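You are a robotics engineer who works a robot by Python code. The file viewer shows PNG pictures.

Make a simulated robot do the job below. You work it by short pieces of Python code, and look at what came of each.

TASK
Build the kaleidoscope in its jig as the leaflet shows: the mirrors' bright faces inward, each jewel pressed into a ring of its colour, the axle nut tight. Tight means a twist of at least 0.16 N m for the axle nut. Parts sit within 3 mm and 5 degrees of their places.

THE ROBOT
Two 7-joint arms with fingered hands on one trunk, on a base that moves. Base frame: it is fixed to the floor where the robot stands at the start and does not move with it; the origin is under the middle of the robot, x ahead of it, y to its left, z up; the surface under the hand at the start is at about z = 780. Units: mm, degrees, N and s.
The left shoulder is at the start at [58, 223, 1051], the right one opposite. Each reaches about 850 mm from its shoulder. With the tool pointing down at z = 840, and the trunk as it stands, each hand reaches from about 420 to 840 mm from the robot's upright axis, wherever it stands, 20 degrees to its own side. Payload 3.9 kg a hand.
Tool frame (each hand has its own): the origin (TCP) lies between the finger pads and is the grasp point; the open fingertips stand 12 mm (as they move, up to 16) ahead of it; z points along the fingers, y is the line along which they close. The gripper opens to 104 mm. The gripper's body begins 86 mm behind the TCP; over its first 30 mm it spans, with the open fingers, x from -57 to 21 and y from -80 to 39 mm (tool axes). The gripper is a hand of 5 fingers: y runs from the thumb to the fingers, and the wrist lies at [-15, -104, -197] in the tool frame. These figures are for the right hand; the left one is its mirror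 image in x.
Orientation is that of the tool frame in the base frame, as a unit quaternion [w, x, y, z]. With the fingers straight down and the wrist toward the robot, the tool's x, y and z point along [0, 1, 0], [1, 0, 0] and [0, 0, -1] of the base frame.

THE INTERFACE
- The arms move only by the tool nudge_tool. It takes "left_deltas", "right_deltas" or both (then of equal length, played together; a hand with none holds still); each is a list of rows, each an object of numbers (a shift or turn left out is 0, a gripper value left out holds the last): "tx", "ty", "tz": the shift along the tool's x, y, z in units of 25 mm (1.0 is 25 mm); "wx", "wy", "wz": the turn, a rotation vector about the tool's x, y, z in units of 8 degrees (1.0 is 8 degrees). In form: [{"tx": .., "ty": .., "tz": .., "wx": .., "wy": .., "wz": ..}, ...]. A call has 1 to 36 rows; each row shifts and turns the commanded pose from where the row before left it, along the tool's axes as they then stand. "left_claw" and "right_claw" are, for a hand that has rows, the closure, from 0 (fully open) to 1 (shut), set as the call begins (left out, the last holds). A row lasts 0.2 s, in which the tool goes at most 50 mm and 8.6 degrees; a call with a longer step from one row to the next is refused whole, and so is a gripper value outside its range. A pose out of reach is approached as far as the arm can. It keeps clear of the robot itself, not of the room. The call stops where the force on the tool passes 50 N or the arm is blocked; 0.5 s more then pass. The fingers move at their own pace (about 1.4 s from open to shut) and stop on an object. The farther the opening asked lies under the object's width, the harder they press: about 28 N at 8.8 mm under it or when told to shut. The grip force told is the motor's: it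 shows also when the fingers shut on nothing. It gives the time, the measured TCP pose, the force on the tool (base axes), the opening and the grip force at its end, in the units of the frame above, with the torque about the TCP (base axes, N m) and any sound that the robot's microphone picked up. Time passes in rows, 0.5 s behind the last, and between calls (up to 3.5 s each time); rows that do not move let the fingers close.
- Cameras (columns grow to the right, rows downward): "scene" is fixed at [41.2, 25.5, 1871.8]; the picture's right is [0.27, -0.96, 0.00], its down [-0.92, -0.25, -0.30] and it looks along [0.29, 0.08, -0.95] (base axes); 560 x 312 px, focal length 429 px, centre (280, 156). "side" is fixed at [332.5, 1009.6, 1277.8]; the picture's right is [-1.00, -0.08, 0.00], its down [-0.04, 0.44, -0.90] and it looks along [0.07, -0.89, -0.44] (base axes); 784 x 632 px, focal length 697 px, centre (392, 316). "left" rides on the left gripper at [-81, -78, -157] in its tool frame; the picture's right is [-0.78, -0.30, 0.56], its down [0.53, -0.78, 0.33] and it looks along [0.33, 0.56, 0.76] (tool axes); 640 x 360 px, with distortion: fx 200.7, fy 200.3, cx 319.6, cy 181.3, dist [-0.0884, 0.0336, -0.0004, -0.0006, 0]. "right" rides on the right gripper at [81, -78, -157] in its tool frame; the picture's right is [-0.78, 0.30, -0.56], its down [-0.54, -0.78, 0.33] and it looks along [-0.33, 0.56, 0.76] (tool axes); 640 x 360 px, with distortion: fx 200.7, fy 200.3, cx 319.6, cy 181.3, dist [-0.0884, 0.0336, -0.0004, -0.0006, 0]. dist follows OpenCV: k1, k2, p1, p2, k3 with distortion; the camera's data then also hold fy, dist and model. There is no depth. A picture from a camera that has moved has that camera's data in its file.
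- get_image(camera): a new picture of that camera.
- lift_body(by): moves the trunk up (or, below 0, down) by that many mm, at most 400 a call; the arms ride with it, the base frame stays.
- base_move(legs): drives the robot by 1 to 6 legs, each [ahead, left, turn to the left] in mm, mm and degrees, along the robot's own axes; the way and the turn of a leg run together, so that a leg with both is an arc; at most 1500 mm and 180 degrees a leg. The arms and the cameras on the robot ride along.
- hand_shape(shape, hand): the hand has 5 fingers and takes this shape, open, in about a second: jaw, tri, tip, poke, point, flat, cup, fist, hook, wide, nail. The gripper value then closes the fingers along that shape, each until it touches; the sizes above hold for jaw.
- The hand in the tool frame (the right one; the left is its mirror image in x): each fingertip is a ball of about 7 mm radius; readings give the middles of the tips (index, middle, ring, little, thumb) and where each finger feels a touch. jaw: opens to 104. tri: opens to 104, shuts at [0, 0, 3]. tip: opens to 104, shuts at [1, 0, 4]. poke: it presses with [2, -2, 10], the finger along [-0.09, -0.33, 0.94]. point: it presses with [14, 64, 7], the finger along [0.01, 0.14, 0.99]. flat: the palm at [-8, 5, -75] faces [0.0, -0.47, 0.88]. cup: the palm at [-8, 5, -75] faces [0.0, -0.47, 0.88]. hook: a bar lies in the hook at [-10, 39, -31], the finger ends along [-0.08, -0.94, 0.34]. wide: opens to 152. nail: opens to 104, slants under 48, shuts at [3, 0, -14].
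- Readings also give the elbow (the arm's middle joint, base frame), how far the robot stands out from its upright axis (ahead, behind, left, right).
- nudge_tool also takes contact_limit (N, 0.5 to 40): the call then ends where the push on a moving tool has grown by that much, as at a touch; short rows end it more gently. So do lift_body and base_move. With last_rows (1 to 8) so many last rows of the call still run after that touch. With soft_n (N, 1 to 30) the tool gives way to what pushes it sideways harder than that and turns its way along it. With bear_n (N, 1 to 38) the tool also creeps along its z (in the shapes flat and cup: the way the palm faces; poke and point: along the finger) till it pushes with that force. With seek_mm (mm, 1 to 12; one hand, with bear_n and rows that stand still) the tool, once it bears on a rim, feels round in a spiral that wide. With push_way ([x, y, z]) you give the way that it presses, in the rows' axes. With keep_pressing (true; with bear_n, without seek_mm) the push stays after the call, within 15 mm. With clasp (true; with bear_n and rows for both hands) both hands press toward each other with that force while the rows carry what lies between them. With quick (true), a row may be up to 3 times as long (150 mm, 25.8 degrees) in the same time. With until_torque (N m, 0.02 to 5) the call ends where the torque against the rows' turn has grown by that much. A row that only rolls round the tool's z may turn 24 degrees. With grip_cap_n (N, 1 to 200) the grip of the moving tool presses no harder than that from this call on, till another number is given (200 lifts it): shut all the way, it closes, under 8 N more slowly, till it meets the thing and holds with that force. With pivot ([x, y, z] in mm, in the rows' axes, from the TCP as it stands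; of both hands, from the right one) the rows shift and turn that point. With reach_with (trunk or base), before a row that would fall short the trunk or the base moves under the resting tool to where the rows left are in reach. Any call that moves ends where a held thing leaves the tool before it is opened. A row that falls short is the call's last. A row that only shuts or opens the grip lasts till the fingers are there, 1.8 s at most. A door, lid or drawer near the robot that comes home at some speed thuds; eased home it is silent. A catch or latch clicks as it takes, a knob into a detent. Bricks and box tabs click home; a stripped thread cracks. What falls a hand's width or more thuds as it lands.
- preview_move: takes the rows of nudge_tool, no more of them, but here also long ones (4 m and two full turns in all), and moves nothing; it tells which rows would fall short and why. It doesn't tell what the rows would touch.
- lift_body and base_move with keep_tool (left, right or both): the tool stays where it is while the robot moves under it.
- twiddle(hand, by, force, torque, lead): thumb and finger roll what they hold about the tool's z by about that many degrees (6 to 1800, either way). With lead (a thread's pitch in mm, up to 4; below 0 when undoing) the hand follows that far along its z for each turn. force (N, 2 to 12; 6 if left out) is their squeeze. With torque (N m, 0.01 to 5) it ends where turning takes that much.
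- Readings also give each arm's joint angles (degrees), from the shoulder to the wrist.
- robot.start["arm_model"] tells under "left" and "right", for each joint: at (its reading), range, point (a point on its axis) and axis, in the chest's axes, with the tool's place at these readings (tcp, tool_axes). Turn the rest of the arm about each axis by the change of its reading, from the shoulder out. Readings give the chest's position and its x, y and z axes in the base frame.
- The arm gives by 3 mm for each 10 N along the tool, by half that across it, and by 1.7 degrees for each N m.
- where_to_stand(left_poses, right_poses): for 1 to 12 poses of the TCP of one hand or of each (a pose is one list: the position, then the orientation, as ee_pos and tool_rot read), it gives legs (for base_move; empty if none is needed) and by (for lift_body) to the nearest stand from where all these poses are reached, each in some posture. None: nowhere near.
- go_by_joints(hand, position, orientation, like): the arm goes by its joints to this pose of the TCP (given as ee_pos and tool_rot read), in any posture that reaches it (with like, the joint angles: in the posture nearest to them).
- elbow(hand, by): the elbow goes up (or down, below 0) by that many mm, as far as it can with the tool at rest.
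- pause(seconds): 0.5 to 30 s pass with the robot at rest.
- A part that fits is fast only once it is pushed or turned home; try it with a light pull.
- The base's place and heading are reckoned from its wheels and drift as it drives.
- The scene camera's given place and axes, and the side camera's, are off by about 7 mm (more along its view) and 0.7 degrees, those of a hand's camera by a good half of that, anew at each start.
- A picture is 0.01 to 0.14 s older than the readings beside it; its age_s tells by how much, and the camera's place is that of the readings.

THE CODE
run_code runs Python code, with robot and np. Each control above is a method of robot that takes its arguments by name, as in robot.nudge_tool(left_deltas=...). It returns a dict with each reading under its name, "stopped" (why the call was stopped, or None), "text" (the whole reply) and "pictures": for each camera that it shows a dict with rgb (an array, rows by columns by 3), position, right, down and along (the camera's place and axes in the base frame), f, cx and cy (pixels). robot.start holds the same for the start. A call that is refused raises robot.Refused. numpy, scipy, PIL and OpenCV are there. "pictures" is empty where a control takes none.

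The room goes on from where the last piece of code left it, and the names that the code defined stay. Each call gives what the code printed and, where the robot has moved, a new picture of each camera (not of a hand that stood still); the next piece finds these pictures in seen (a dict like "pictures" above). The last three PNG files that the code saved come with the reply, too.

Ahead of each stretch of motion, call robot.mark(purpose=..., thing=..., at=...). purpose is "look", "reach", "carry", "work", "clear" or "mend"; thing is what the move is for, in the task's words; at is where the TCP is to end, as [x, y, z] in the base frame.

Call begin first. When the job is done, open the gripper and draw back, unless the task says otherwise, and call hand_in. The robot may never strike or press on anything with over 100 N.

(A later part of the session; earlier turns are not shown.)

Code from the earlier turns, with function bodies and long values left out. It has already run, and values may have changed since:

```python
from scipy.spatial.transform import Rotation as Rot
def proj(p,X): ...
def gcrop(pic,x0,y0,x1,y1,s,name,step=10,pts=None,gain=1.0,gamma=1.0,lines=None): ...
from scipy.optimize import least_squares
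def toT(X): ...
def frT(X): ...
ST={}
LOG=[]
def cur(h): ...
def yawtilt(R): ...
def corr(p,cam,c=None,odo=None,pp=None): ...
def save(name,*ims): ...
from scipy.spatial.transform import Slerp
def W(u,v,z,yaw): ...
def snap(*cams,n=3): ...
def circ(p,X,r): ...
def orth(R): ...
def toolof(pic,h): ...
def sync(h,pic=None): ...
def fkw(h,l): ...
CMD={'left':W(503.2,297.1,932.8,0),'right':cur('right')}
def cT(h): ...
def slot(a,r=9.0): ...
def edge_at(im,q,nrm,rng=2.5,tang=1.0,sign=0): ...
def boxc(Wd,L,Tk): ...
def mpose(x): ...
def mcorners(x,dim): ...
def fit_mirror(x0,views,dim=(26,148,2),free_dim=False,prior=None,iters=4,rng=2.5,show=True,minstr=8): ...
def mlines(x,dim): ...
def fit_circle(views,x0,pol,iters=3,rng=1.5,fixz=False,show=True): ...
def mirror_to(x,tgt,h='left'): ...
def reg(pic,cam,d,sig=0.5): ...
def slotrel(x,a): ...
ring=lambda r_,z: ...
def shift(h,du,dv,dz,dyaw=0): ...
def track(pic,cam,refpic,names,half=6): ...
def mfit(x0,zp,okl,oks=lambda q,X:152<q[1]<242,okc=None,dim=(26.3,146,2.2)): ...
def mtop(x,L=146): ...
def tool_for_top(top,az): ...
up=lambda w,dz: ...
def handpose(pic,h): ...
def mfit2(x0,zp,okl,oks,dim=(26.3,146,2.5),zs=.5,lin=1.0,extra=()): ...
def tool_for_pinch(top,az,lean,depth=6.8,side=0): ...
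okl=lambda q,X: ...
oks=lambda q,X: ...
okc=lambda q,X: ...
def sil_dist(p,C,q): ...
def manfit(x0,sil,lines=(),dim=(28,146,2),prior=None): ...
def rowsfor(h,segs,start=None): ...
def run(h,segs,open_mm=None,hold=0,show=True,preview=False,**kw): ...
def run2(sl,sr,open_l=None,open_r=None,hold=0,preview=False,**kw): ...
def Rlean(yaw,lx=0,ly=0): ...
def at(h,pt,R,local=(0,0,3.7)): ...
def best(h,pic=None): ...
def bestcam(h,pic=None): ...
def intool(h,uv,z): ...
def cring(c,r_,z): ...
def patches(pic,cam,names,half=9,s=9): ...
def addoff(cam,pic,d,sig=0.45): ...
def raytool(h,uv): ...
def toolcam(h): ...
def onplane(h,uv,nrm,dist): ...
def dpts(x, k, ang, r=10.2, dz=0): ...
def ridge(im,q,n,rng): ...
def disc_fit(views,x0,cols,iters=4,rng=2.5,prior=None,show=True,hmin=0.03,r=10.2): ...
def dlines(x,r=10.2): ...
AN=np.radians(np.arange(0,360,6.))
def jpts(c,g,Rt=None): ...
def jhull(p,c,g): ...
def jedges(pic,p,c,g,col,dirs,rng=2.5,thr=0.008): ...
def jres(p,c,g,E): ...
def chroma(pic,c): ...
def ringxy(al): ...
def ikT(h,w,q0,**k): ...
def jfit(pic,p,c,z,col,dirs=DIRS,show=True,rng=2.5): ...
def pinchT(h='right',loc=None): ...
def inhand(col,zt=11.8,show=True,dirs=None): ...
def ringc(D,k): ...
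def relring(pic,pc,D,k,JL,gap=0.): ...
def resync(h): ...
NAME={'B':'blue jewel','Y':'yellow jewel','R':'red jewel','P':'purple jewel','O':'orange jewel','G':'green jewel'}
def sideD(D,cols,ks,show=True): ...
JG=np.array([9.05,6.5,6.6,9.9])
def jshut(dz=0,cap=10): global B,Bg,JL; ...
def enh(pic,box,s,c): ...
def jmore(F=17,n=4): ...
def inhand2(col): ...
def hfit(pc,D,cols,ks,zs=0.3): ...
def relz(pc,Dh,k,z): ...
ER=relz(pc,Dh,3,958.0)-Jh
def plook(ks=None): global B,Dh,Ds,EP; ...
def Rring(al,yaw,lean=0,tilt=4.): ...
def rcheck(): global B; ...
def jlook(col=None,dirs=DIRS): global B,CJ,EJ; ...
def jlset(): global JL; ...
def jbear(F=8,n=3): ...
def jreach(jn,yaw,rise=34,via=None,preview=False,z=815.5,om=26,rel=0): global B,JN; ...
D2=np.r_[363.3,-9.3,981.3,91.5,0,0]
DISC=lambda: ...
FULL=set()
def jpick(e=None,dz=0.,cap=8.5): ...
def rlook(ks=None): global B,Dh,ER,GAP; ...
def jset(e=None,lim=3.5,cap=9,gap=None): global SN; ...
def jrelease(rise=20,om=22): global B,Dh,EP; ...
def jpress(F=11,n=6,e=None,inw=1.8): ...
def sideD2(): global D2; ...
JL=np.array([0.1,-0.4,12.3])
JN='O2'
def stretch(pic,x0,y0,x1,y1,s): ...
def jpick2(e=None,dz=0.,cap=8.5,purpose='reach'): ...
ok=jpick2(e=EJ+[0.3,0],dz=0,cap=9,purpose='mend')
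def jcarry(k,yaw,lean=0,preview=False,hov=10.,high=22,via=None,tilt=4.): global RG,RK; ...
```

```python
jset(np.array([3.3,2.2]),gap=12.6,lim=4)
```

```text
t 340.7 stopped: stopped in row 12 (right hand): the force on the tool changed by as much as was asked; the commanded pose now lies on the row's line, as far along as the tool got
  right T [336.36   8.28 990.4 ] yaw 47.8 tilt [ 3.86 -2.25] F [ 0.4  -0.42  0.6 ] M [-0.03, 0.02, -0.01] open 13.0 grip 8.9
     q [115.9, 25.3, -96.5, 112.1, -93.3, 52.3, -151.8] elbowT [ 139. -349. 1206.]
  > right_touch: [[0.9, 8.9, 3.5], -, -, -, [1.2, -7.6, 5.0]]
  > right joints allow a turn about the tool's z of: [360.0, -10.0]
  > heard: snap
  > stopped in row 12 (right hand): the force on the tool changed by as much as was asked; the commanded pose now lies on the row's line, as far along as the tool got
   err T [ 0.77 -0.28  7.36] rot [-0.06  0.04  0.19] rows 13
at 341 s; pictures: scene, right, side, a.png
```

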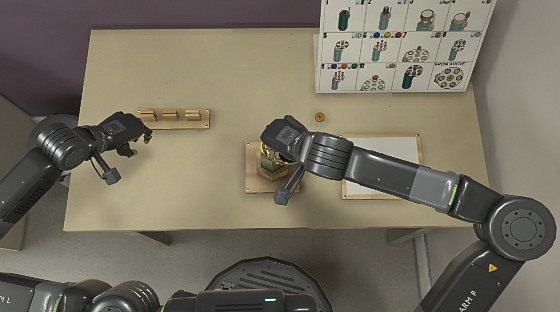

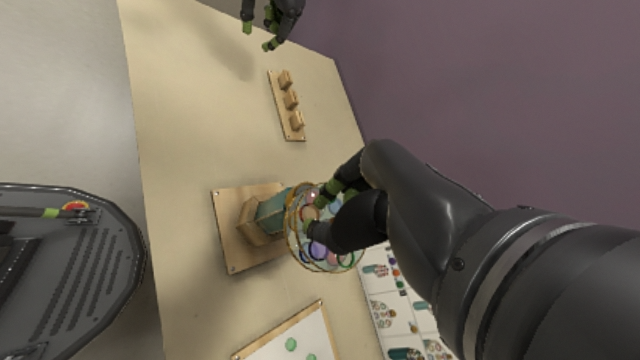

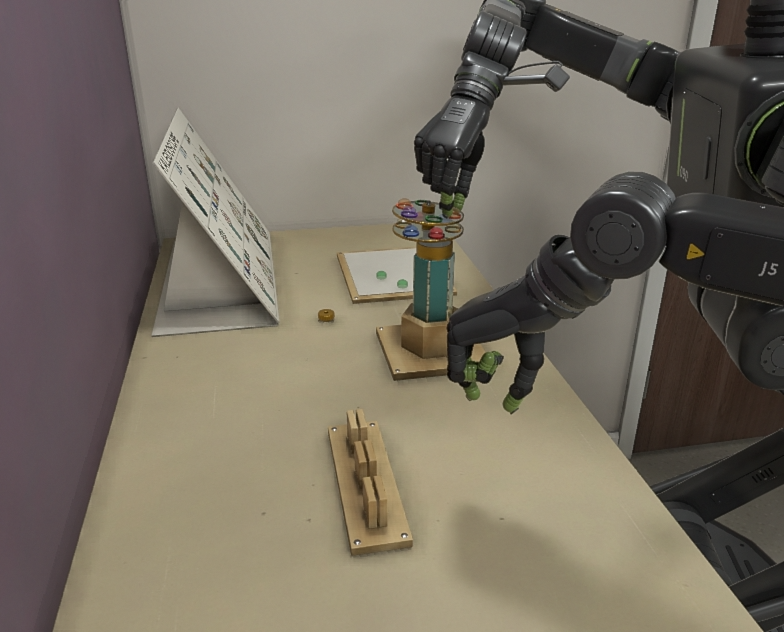

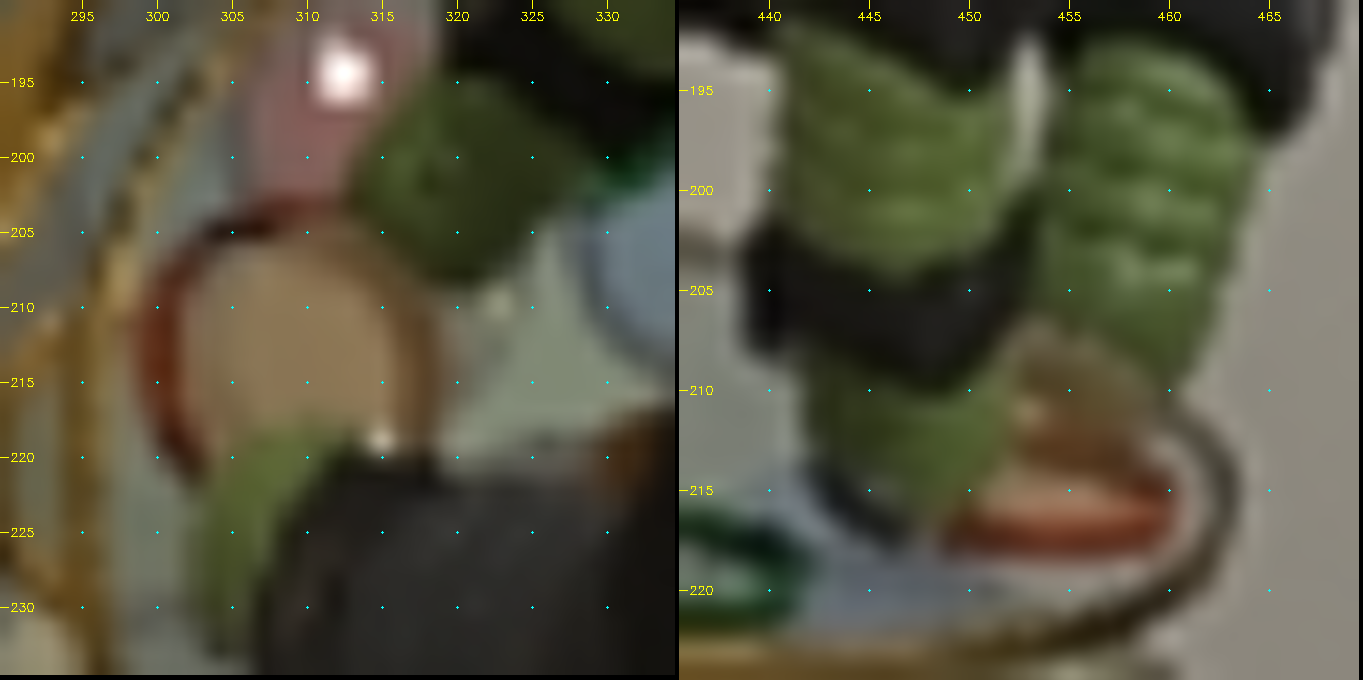

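```python
print(FULL)
jreach('G2',12,rise=42,rel=4,preview=True)
jreach('G2',12,rise=42,rel=4)
sideD2(); print(D2)
```

```text
{1, 2, 4, 5}
[336.   9. 990.] 48; [336.   9. 992.] 48; [336.   9. 994.] 48; [ 336.    9. 1013.] 48; [ 337.   -9. 1032.] 46; [ 339.  -45. 1030.] 40; [ 342.  -82. 1028.] 35; [ 344. -112. 1017.] 30; [ 348. -132.  991.] 26; 14 every row is in reach
t 344.1 stopped: None
  right T [ 361.69 -189.1   816.3 ] yaw 11.9 tilt [ 0.07 -0.25] F [-0.06 -0.6  -0.6 ] M [-0.01, -0.01, -0.02] open 25.1 grip 0.0
     q [97.7, 46.9, -109.1, 112.7, -127.3, 47.4, -124.6] elbowT [  63. -437. 1109.]
  > right joints allow a turn about the tool's z of: [320.0, -20.0]
   err T [-0.91 -1.06 -1.8 ] rot [-0.02 -0.26  0.13] rows 14
jewel [ 363.29 -187.11] 24 rms 0.62 bias 0.61
pinch [ 360.8  -188.51  813.72] corr [2.78 1.97] chest [-98.7, 44.8, 1107.6]
disc [362.68  -9.29 981.35  90.03   0.06  -0.08] [(0, 15), (1, 16), (2, 10), (3, 10), (4, 13), (5, 11)] rms 0.27559311121692615
[362.68  -9.3  981.3   90.83   0.     0.  ]
at 344 s; pictures: scene, right, side, a.png
```

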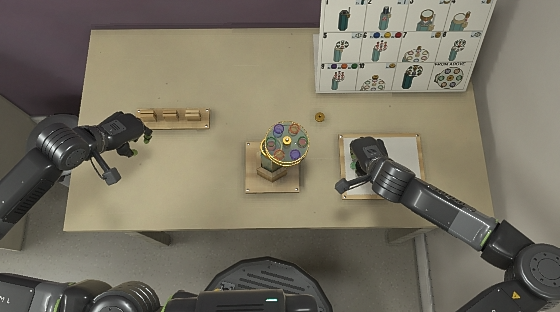

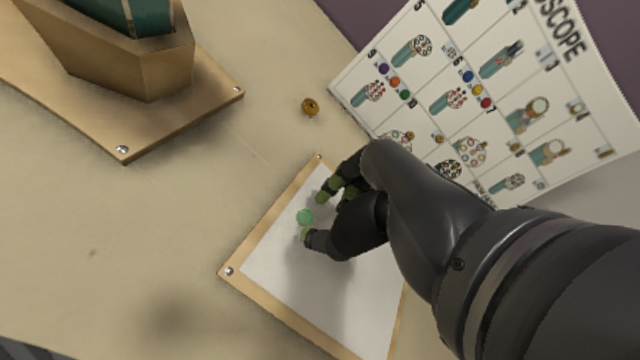

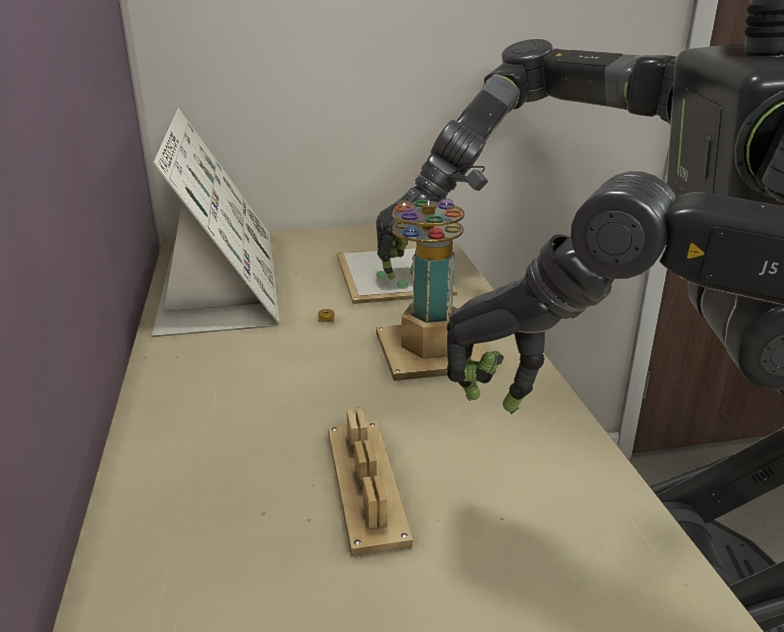

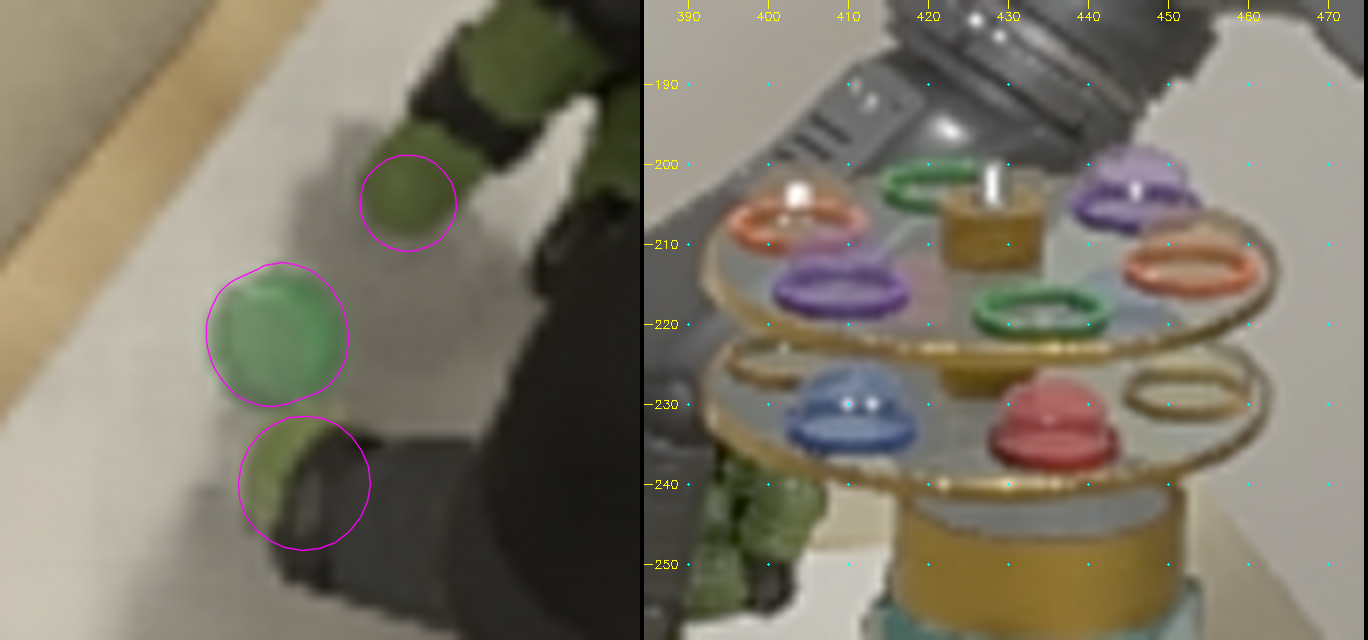

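```python
ok=jpick2(e=EJ+[-0.1,0.0],dz=0,cap=9); print(ok)
if ok:
    jlset(); jcarry(0,0,high=24,hov=13,tilt=4.5,preview=True)
```

```text
t 346.3 stopped: stopped in row 9 (right hand): the force on the tool changed by as much as was asked; the commanded pose now lies on the row's line, as far along as the tool got
  right T [ 363.54 -186.91  803.5 ] yaw 11.9 tilt [ 0.07 -0.25] F [ 0.24 -0.27  0.2 ] M [0.0, -0.02, 0.0] open 24.8 grip 0.0
     q [96.7, 45.7, -110.5, 111.4, -129.6, 45.9, -122.8] elbowT [  68. -437. 1100.]
  > right joints allow a turn about the tool's z of: [320.0, -20.0]
  > stopped in row 9 (right hand): the force on the tool changed by as much as was asked; the commanded pose now lies on the row's line, as far along as the tool got
   err T [-1.74 -0.85  5.42] rot [-0.02 -0.26  0.13] rows 10
t 348.0 stopped: None
  right T [ 363.47 -186.79  803.7 ] yaw 11.9 tilt [ 0.07 -0.25] F [ 0.13 -0.66  0.4 ] M [0.01, 0.06, 0.01] open 12.3 grip 9.1
     q [96.7, 45.7, -110.5, 111.4, -129.5, 45.9, -122.9] elbowT [  67. -437. 1102.]
  > left_mean force: [-0.04, -0.1, 0.04]
  > right_mean force: [0.22, -0.05, 0.61]
  > right_touch: [[0.9, 6.6, 3.7], -, -, -, [0.9, -10.3, 3.1]]
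  > right joints allow a turn about the tool's z of: [320.0, -20.0]
   err T [-1.81 -0.72  0.2 ] rot [-0.02 -0.26  0.13] rows 3
[[1.6, 11.7, 3.9], [-7.4, -3.5, -54.8], [-25.4, -7.0, -62.8], [-36.1, -7.1, -68.5], [0.5, -15.7, 3.5]]
jewel [ 365.39 -187.79] 19 rms 0.33 bias 0.27
JL [-0.9   1.01 13.39]
True
jewel [ 364.94 -186.84] 11 rms 0.27 bias -0.06
jewel [ 364.76 -187.45] 19 rms 0.37 bias 0.30
[ 0.12  0.77 12.3 ] [-0.44  0.46 12.31]
JL [ 0.53  0.56 12.31] touch mid [ 0.9  -1.85  3.4 ]
[ 364. -134.  973.] 6; [ 363. -119. 1001.] 4; [ 363. -101. 1023.] 3; [ 362.  -76. 1033.] 2; [ 362.  -46. 1034.] 1; [ 362.  -15. 1032.] 1; [ 361.   16. 1030.] 0; [ 361.   26. 1017.] 0; [ 361.   26. 1006.] 0; 15 every row is in reach
at 348 s; pictures: scene, right, side, a.png
```

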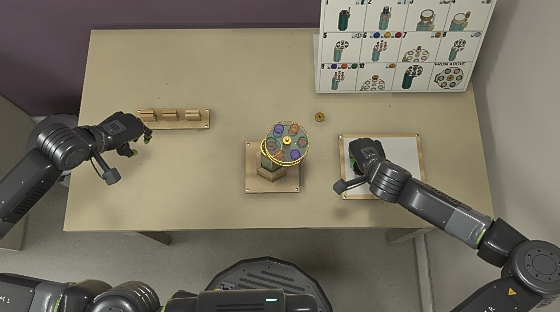

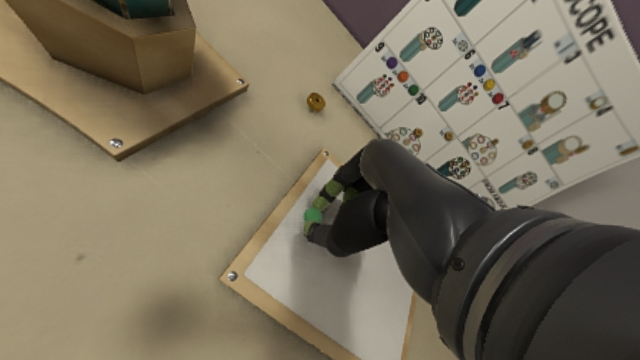

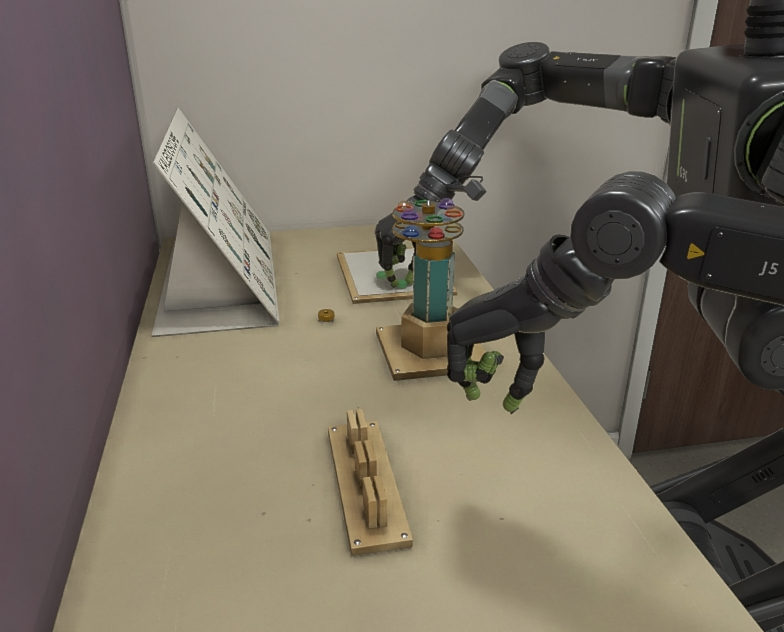

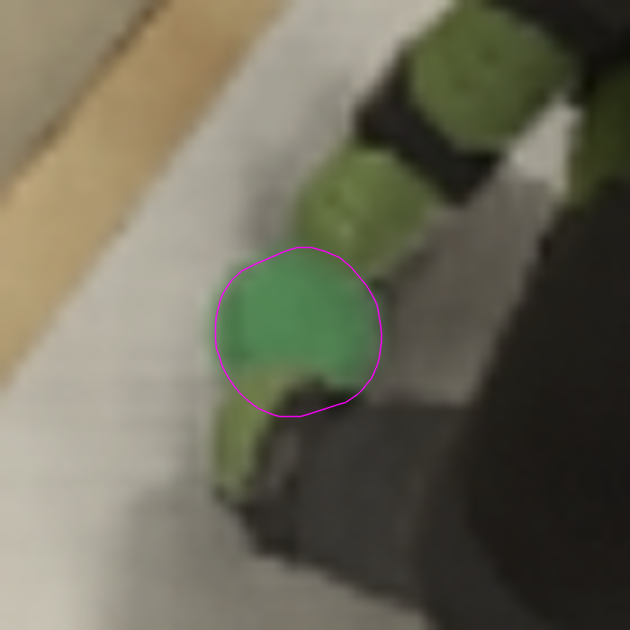

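```python
jcarry(0,0,high=24,hov=13,tilt=4.5)
```

```text
t 351.5 stopped: None
  right T [ 361.43   25.01 1003.6 ] yaw -0.1 tilt [ 0.1  -4.67] F [-0.17  0.15 -0.7 ] M [0.01, 0.02, 0.0] open 12.3 grip 9.1
     q [121.3, 8.9, -97.6, 105.6, -104.4, 78.5, -96.8] elbowT [ 172. -264. 1246.]
  > right_touch: [[1.6, 7.8, 3.8], -, -, -, [0.4, -10.4, 4.8]]
  > right joints allow a turn about the tool's z of: [90.0, -50.0]
   err T [ 0.33 -0.78 -2.01] rot [-0.03 -0.17  0.09] rows 15
[[1.6, 11.7, 3.9], [-7.5, -2.5, -58.1], [-25.7, -4.5, -65.2], [-37.3, -5.3, -70.9], [0.5, -15.7, 3.5]] [-98.1, 46.8, 1108.5]
disc [366.29 -11.34 978.87  90.23  -1.39   0.41] [(1, 18), (2, 13), (5, 4)] rms 0.22200166228473492
ring-jewel [  3.7    2.24 -11.12] free fit [  5.4    0.47 -14.58]
at 352 s; pictures: scene, right, side, a.png
```

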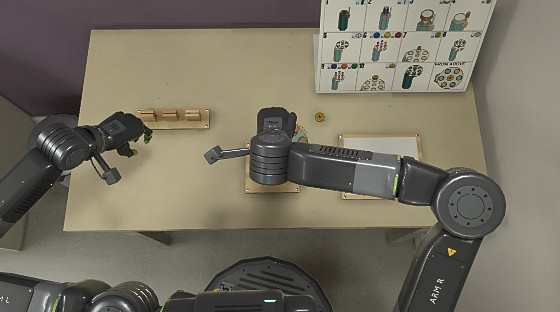

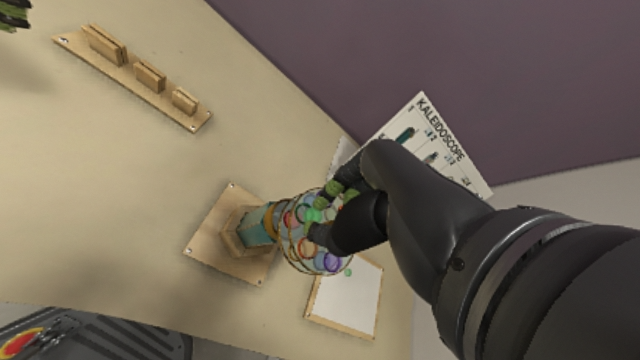

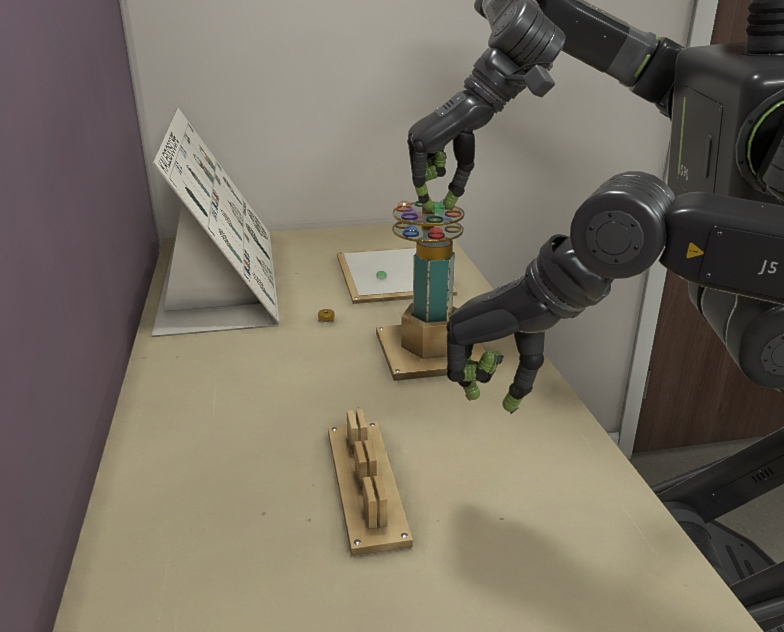

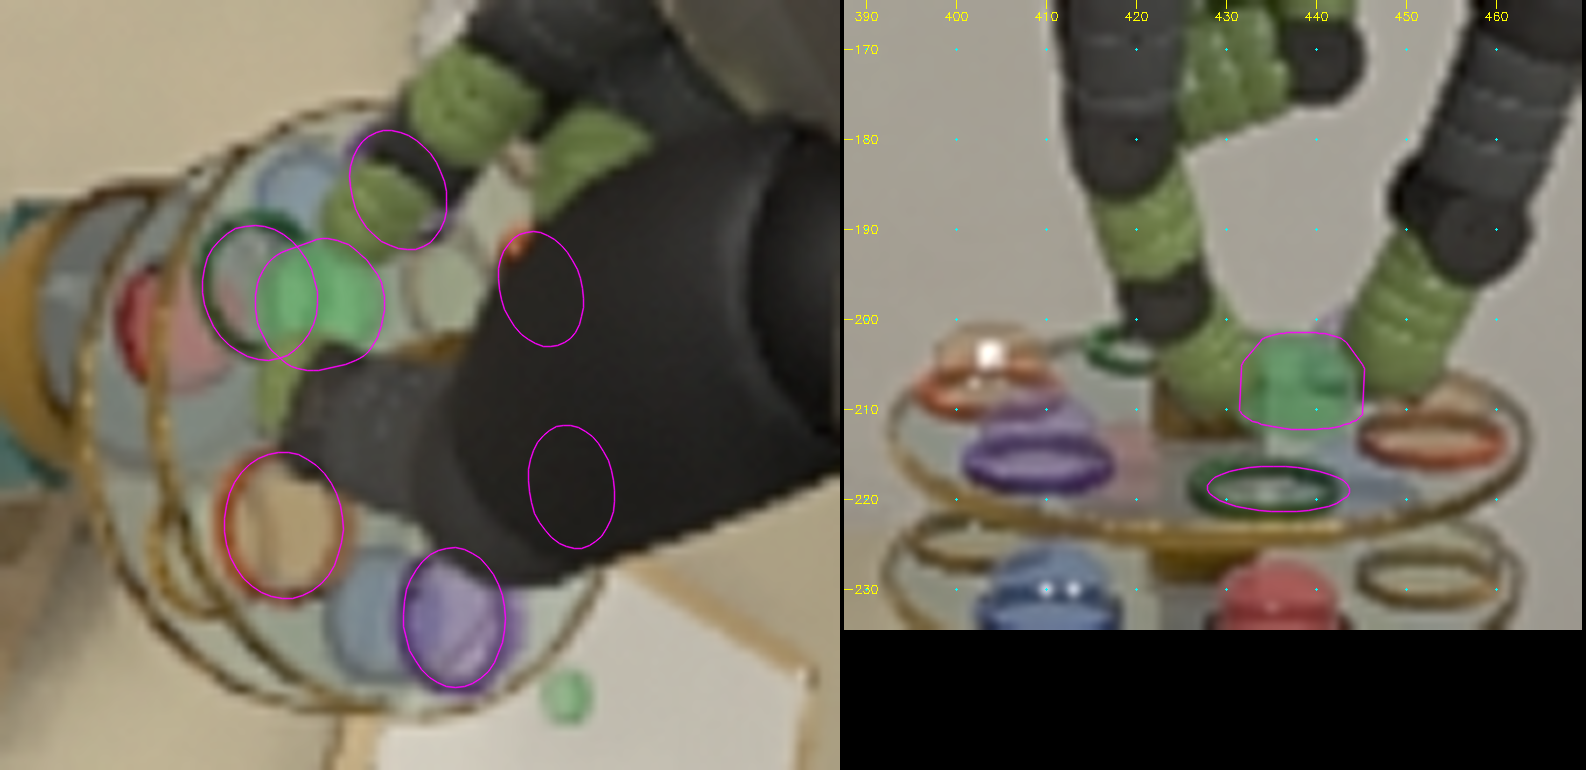

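```python
B=snap('right','side',n=8); pc=corr(B['right'],'right'); ps=corr(B['side'],'side')
a=gcrop(B['right'],288,192,332,236,16,None,gamma=0.9,step=5)
b=gcrop(B['side'],420,196,452,228,22,None,gamma=0.9,step=5)
save('a.png',a,b)
```

```text
at 352 s; pictures: a.png
```

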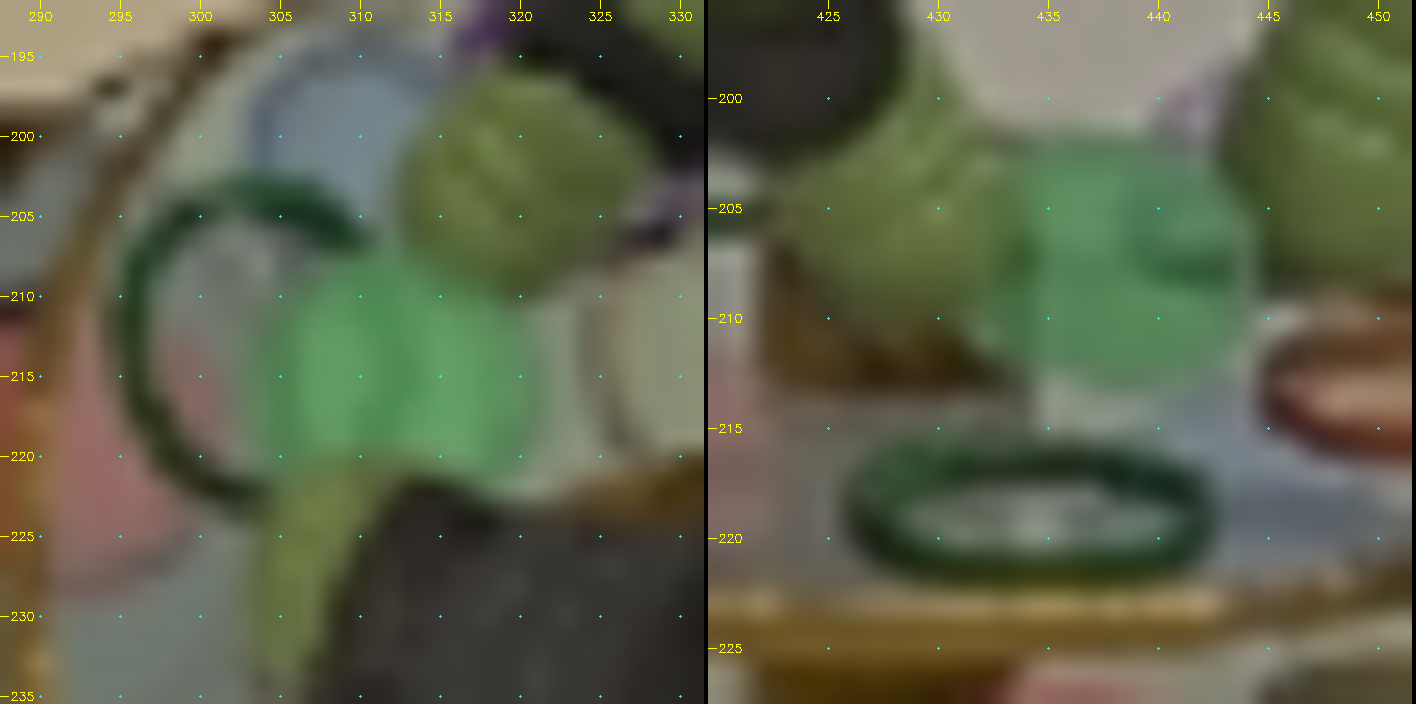

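```python
def ringpx(pic,p,c0,pts,r=10.5):
    # fit a level ring of radius r at height c0[2] to clicked ridge pixels
    pts=np.array(pts,float); ang=np.radians(np.arange(0,360,2.))
    def res(y):
        q=proj(p,frT(np.c_[y[0]+r*np.cos(ang),y[1]+r*np.sin(ang),np.full(len(ang),c0[2])]))
        return np.min(np.linalg.norm(q[None]-pts[:,None],axis=2),1)
    s=least_squares(res,c0[:2]); print('ring res',s.fun); return np.r_[s.x,c0[2]]
p,R=toolof(B['right'],'right'); Jh=toT(p+R@JL)
rh=ringpx(B['right'],pc,Jh+ER,[(295.7,211),(303,204),(303,222.8),(297.8,206),(298,219.7),(308,206),(312,214)])
print('hand ring',rh,'rel',rh-Jh,proj(pc,frT(rh)),proj(pc,frT(Jh)))
# side: jewel hull centre
rc=ringc(np.r_[D2[:4],0,0],0)
def hullbox(c):
    h=np.array(jhull(ps,c,JG)); return np.array([(h[:,0].min()+h[:,0].max())/2,(h[:,1].min()+h[:,1].max())/2])
qr=proj(pc,frT(rh))[0]
def res(d):
    a=proj(pc,frT(Jh+d))[0]-qr
    b=(proj(ps,frT(rc))[0]-hullbox(rc-d))-(np.array([434.2,219.0])-np.array([437.8,207.5]))
    return np.r_[a/.5,b/.4]
s=least_squares(res,ER); print(s.x,s.fun); E2=s.x
a=gcrop(B['right'],288,192,332,236,16,None,gamma=0.9,step=0,lines=[jhull(pc,Jh,JG),proj(pc,frT(np.c_[np.cos(AN)*10.5,np.sin(AN)*10.5,0*AN]+Jh+E2))])
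save('a.png',a)
```

```text
ring res [0.13 0.26 0.24 0.04 0.1  0.15 0.15]
hand ring [365.31  25.9  981.48] rel [  4.57   2.57 -11.12] [[303.91 213.36]] [[310.37 216.55]]
[  4.76   2.54 -10.56] [ 0.74 -0.46  0.69  0.53]
at 352 s; pictures: a.png
```

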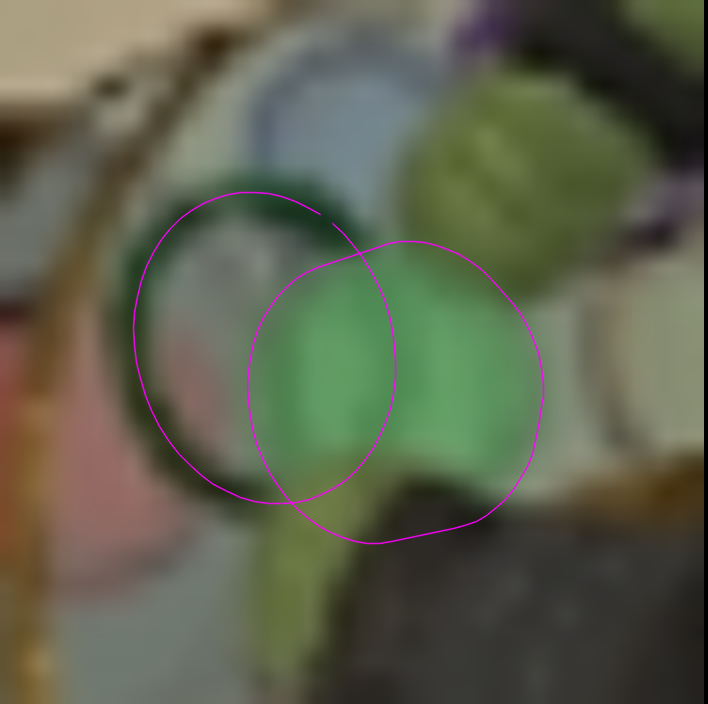

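```python
jset(np.array([4.7,2.2]),gap=10.6,lim=4)
```

```text
t 354.4 stopped: stopped in row 12 (right hand): the force on the tool changed by as much as was asked; the commanded pose now lies on the row's line, as far along as the tool got
  right T [365.1   26.28 989.5 ] yaw -0.1 tilt [ 0.1  -4.67] F [0.93 0.37 1.3 ] M [-0.03, 0.03, 0.02] open 12.3 grip 9.1
     q [119.8, 8.3, -98.8, 105.0, -106.1, 77.6, -96.2] elbowT [ 178. -264. 1236.]
  > right_touch: [[1.2, 8.3, 5.0], -, -, -, [0.0, -9.2, 4.1]]
  > right joints allow a turn about the tool's z of: [90.0, -50.0]
  > heard: snap
  > stopped in row 12 (right hand): the force on the tool changed by as much as was asked; the commanded pose now lies on the row's line, as far along as the tool got
   err T [-0.7  -1.71  4.49] rot [-0.03 -0.17  0.09] rows 13
at 354 s; pictures: scene, right, side, a.png
```

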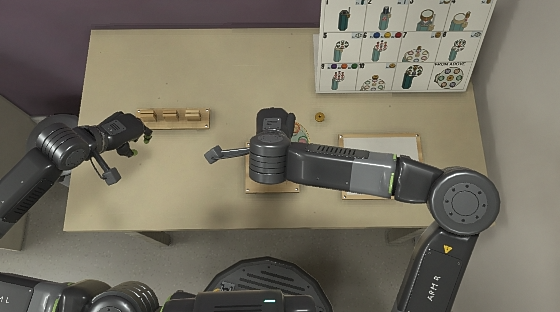

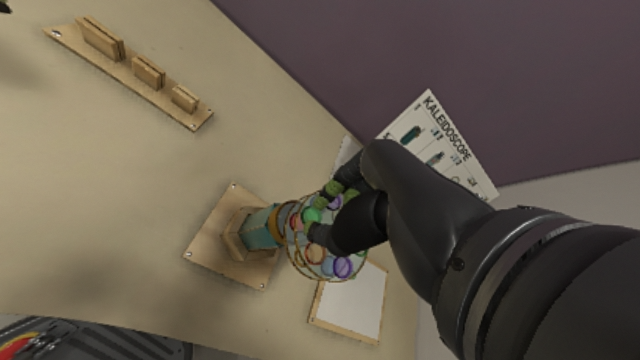

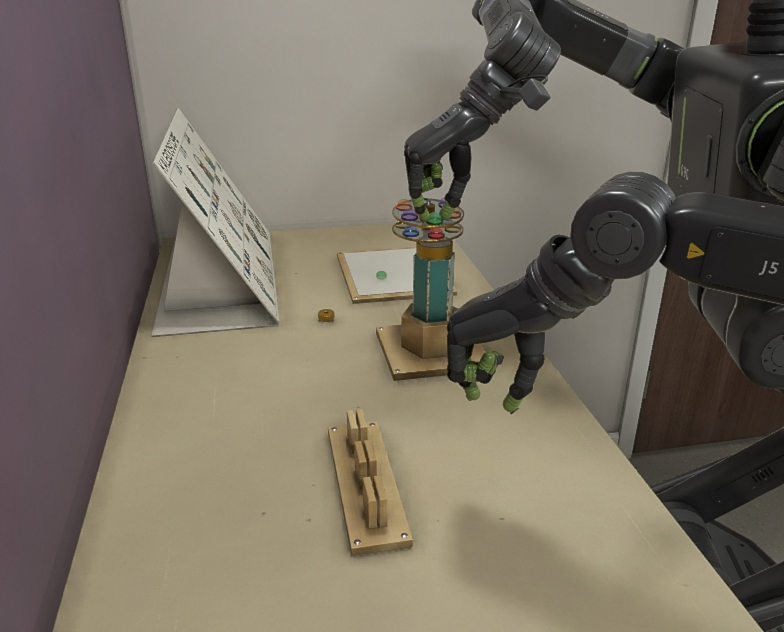

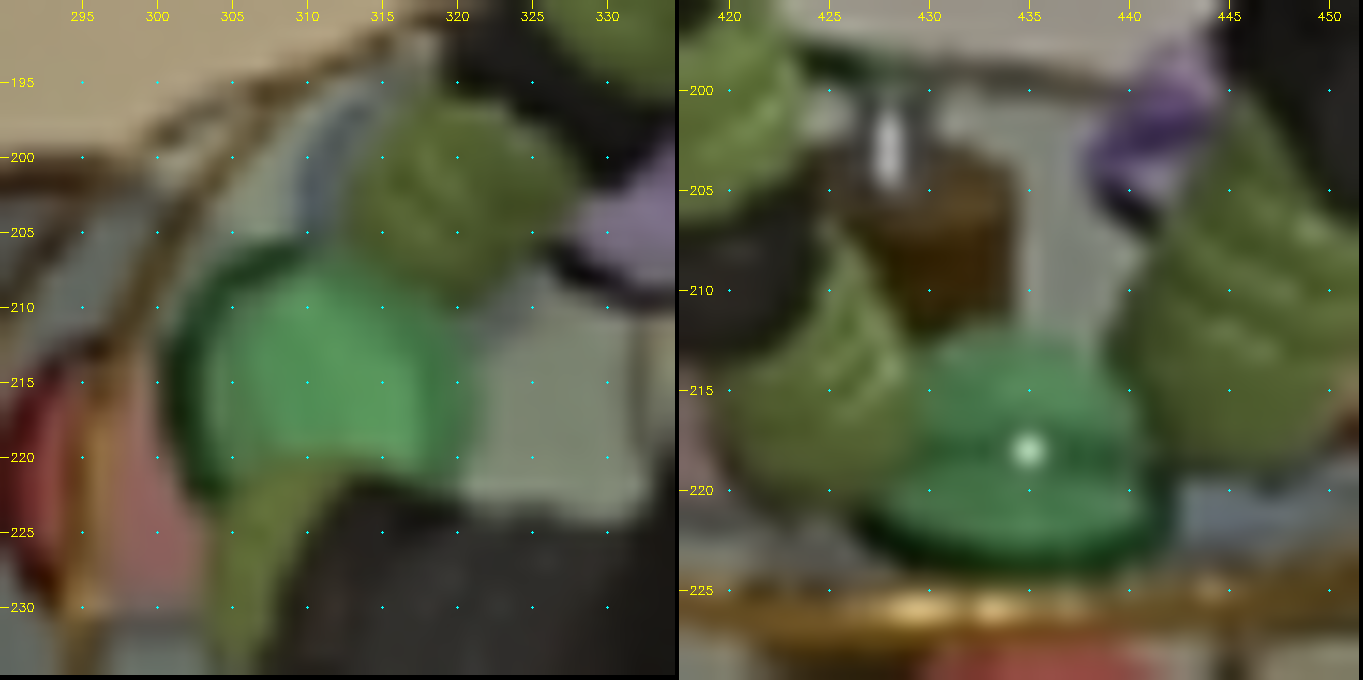

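```python
jreach('G1',8,rise=42,rel=4,preview=True)
jreach('G1',8,rise=42,rel=4)
sideD2(); print(D2)
```

```text
[366.  28. 990.] 0; [366.  28. 992.] 0; [366.  28. 994.] 0; [ 366.   28. 1012.] 0; [ 367.   10. 1031.] 0; [ 369.  -27. 1030.] 2; [ 371.  -64. 1028.] 3; [ 373.  -99. 1024.] 4; [ 376. -128. 1007.] 4; 15 every row is in reach
t 358.5 stopped: None
  right T [ 390.72 -233.85  819.  ] yaw 7.5 tilt [0.01 0.16] F [ 0.46 -0.23  0.9 ] M [0.0, 0.05, 0.01] open 24.7 grip 0.0
     q [96.9, 48.0, -107.8, 104.7, -122.3, 45.1, -130.3] elbowT [  58. -438. 1104.]
  > right joints allow a turn about the tool's z of: [330.0, -20.0]
   err T [-0.63 -1.55  0.9 ] rot [-0.03  0.16  0.45] rows 15
jewel [ 392.45 -232.14] 24 rms 0.57 bias 0.55
pinch [ 389.9  -233.05  815.56] corr [2.88 1.46] chest [-98.8, 45.6, 1109.3]
disc [362.82  -9.29 981.26  89.6    0.3    0.06] [(1, 17), (2, 8), (3, 8), (4, 15), (5, 12)] rms 0.2540584034653976
[362.82  -9.3  981.3   90.4    0.     0.  ]
at 359 s; pictures: scene, right, side, a.png
```

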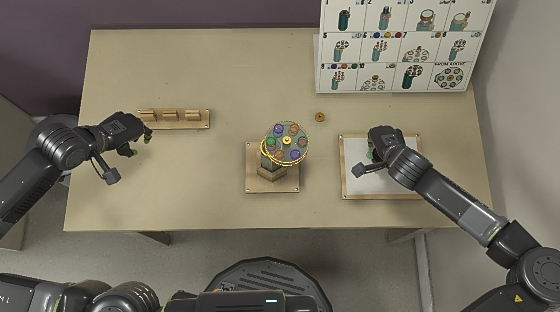

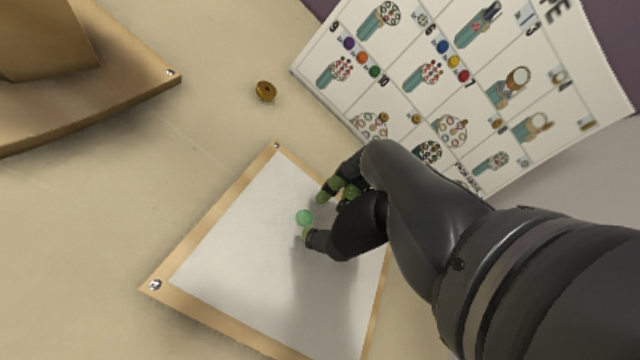

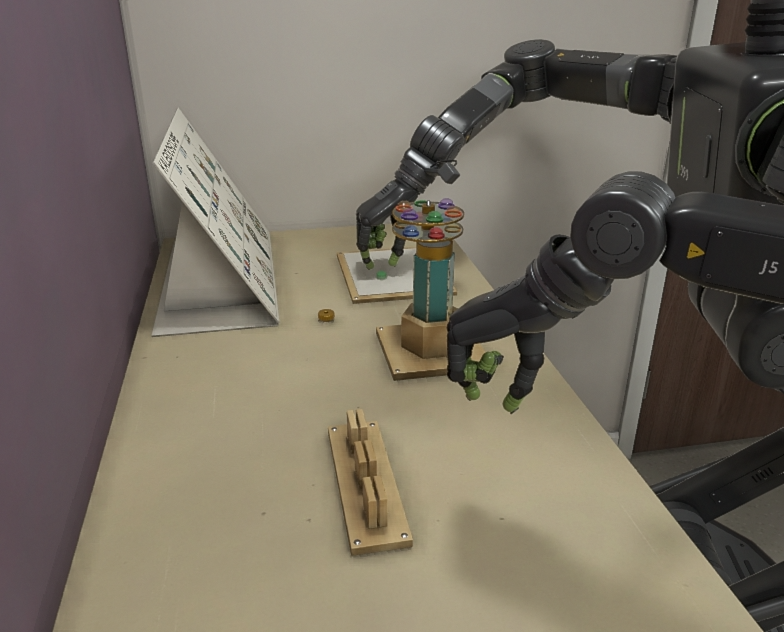

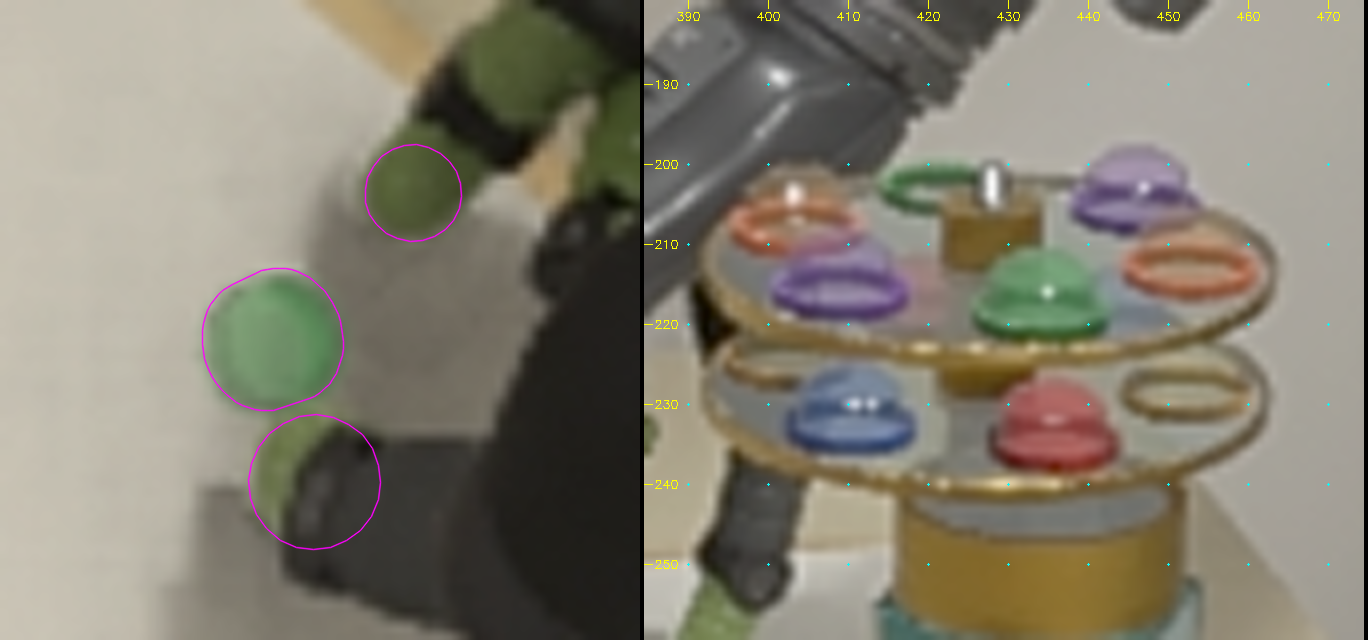

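```python
ok=jpick2(e=EJ+[-0.3,0.0],dz=0,cap=9); print(ok)
if ok:
    jlset(); jcarry(3,0,high=24,hov=13,tilt=4.5,preview=True)
```

```text
t 360.6 stopped: stopped in row 8 (right hand): the force on the tool changed by as much as was asked; the commanded pose now lies on the row's line, as far along as the tool got
  right T [ 392.39 -231.93  802.4 ] yaw 7.5 tilt [0.01 0.16] F [ 0.3   0.33 -0.3 ] M [0.02, 0.0, -0.01] open 24.8 grip 0.0
     q [94.7, 47.1, -108.0, 103.4, -124.5, 43.8, -129.3] elbowT [  59. -437. 1097.]
  > right joints allow a turn about the tool's z of: [330.0, -20.0]
  > stopped in row 8 (right hand): the force on the tool changed by as much as was asked; the commanded pose now lies on the row's line, as far along as the tool got
   err T [-1.54 -1.09  6.16] rot [-0.03  0.16  0.45] rows 10
t 362.9 stopped: None
  right T [ 392.15 -231.66  802.6 ] yaw 7.5 tilt [0.01 0.16] F [ 0.87 -0.97  0.8 ] M [-0.02, 0.03, -0.01] open 12.7 grip 9.3
     q [94.7, 47.1, -108.0, 103.4, -124.6, 43.9, -129.2] elbowT [  59. -437. 1097.]
  > left_mean force: [-0.08, 0.02, 0.01]
  > right_mean force: [0.34, -0.07, 0.87]
  > right_touch: [[0.3, 6.6, 4.5], -, -, -, [1.5, -11.3, 4.5]]
  > right joints allow a turn about the tool's z of: [330.0, -20.0]
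   err T [-1.77 -0.82  0.2 ] rot [-0.03  0.16  0.45] rows 3
[[0.9, 11.3, 4.5], [-7.7, -2.0, -57.7], [-25.0, -5.1, -64.6], [-36.9, -5.9, -69.0], [0.4, -16.0, 3.0]]
jewel [ 392.44 -231.67] 19 rms 0.33 bias 0.28
JL [ 0.19 -0.17 12.72]
True
jewel [ 392.15 -230.86] 12 rms 0.13 bias -0.00
jewel [ 392.21 -231.52] 19 rms 0.34 bias 0.29
[ 1.02 -0.36 12.3 ] [ 0.36 -0.38 12.3 ]
JL [ 1.12 -0.28 12.3 ] touch mid [ 0.9  -2.35  4.5 ]
[ 383. -185.  935.] 5; [ 380. -167.  959.] 4; [ 376. -149.  984.] 3; [ 372. -131. 1008.] 3; [ 369. -111. 1028.] 2; [ 366.  -85. 1034.] 1; [ 363.  -55. 1030.] 0; [ 363.  -47. 1016.] 0; [ 363.  -47. 1005.] 0; 14 every row is in reach
at 363 s; pictures: scene, right, side, a.png
```

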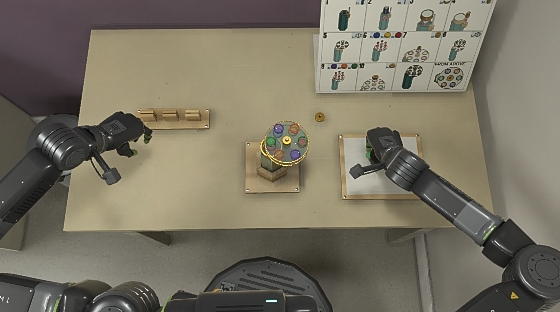

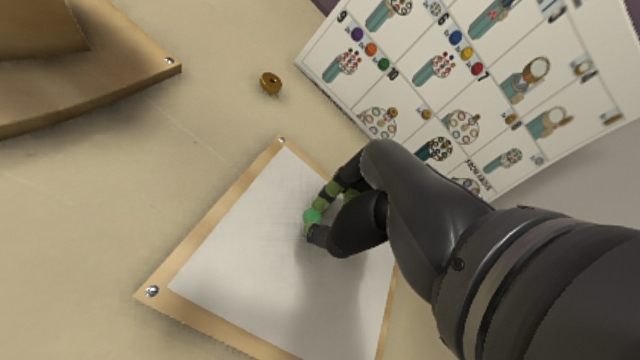

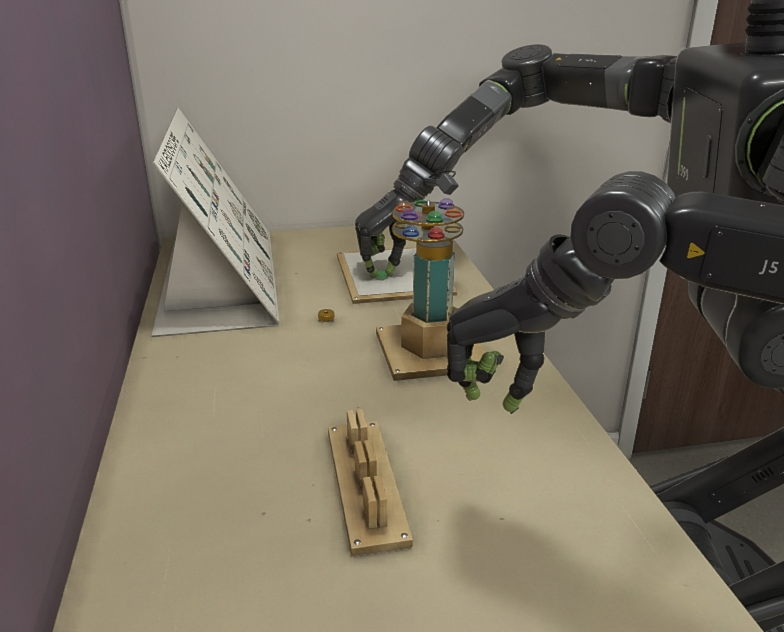

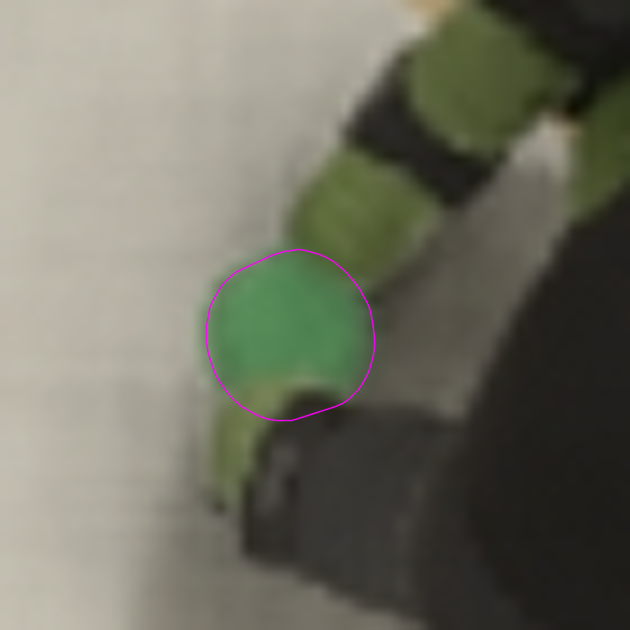

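```python
jcarry(3,0,high=20,hov=13,tilt=4.5)
B=snap('right','side',n=8); pc=corr(B['right'],'right'); ps=corr(B['side'],'side')
a=gcrop(B['right'],288,192,332,236,16,None,gamma=0.9,step=5)
b=gcrop(B['side'],405,180,437,212,22,None,gamma=0.9,step=5)
save('b.png',a,b)
```

```text
t 366.1 stopped: None
  right T [ 362.59  -48.87 1003.3 ] yaw -0.1 tilt [-0.05  4.42] F [-0.38  0.52  0.3 ] M [-0.03, -0.02, 0.01] open 12.6 grip 8.9
     q [117.3, 26.5, -95.9, 112.8, -105.8, 71.2, -102.1] elbowT [ 132. -354. 1213.]
  > right_touch: [[1.7, 7.3, 3.9], -, -, -, [1.2, -9.9, 5.1]]
  > right joints allow a turn about the tool's z of: [320.0, -50.0]
   err T [-0.27 -1.84 -2.17] rot [ 0.02 -0.08  0.09] rows 14
[[0.9, 11.3, 4.5], [-8.2, -2.0, -59.6], [-25.2, -5.0, -66.0], [-36.8, -6.4, -70.6], [0.4, -16.0, 3.0]] [-98.8, 45.6, 1109.0]
disc [367.    -7.81 979.91  90.26  -0.54  -0.22] [(1, 17), (2, 10), (4, 24), (5, 19)] rms 0.3546485423531953
ring-jewel [  3.67   3.08 -10.64] free fit [  3.99   2.85 -11.34]
at 366 s; pictures: scene, right, side, a.png, b.png
```

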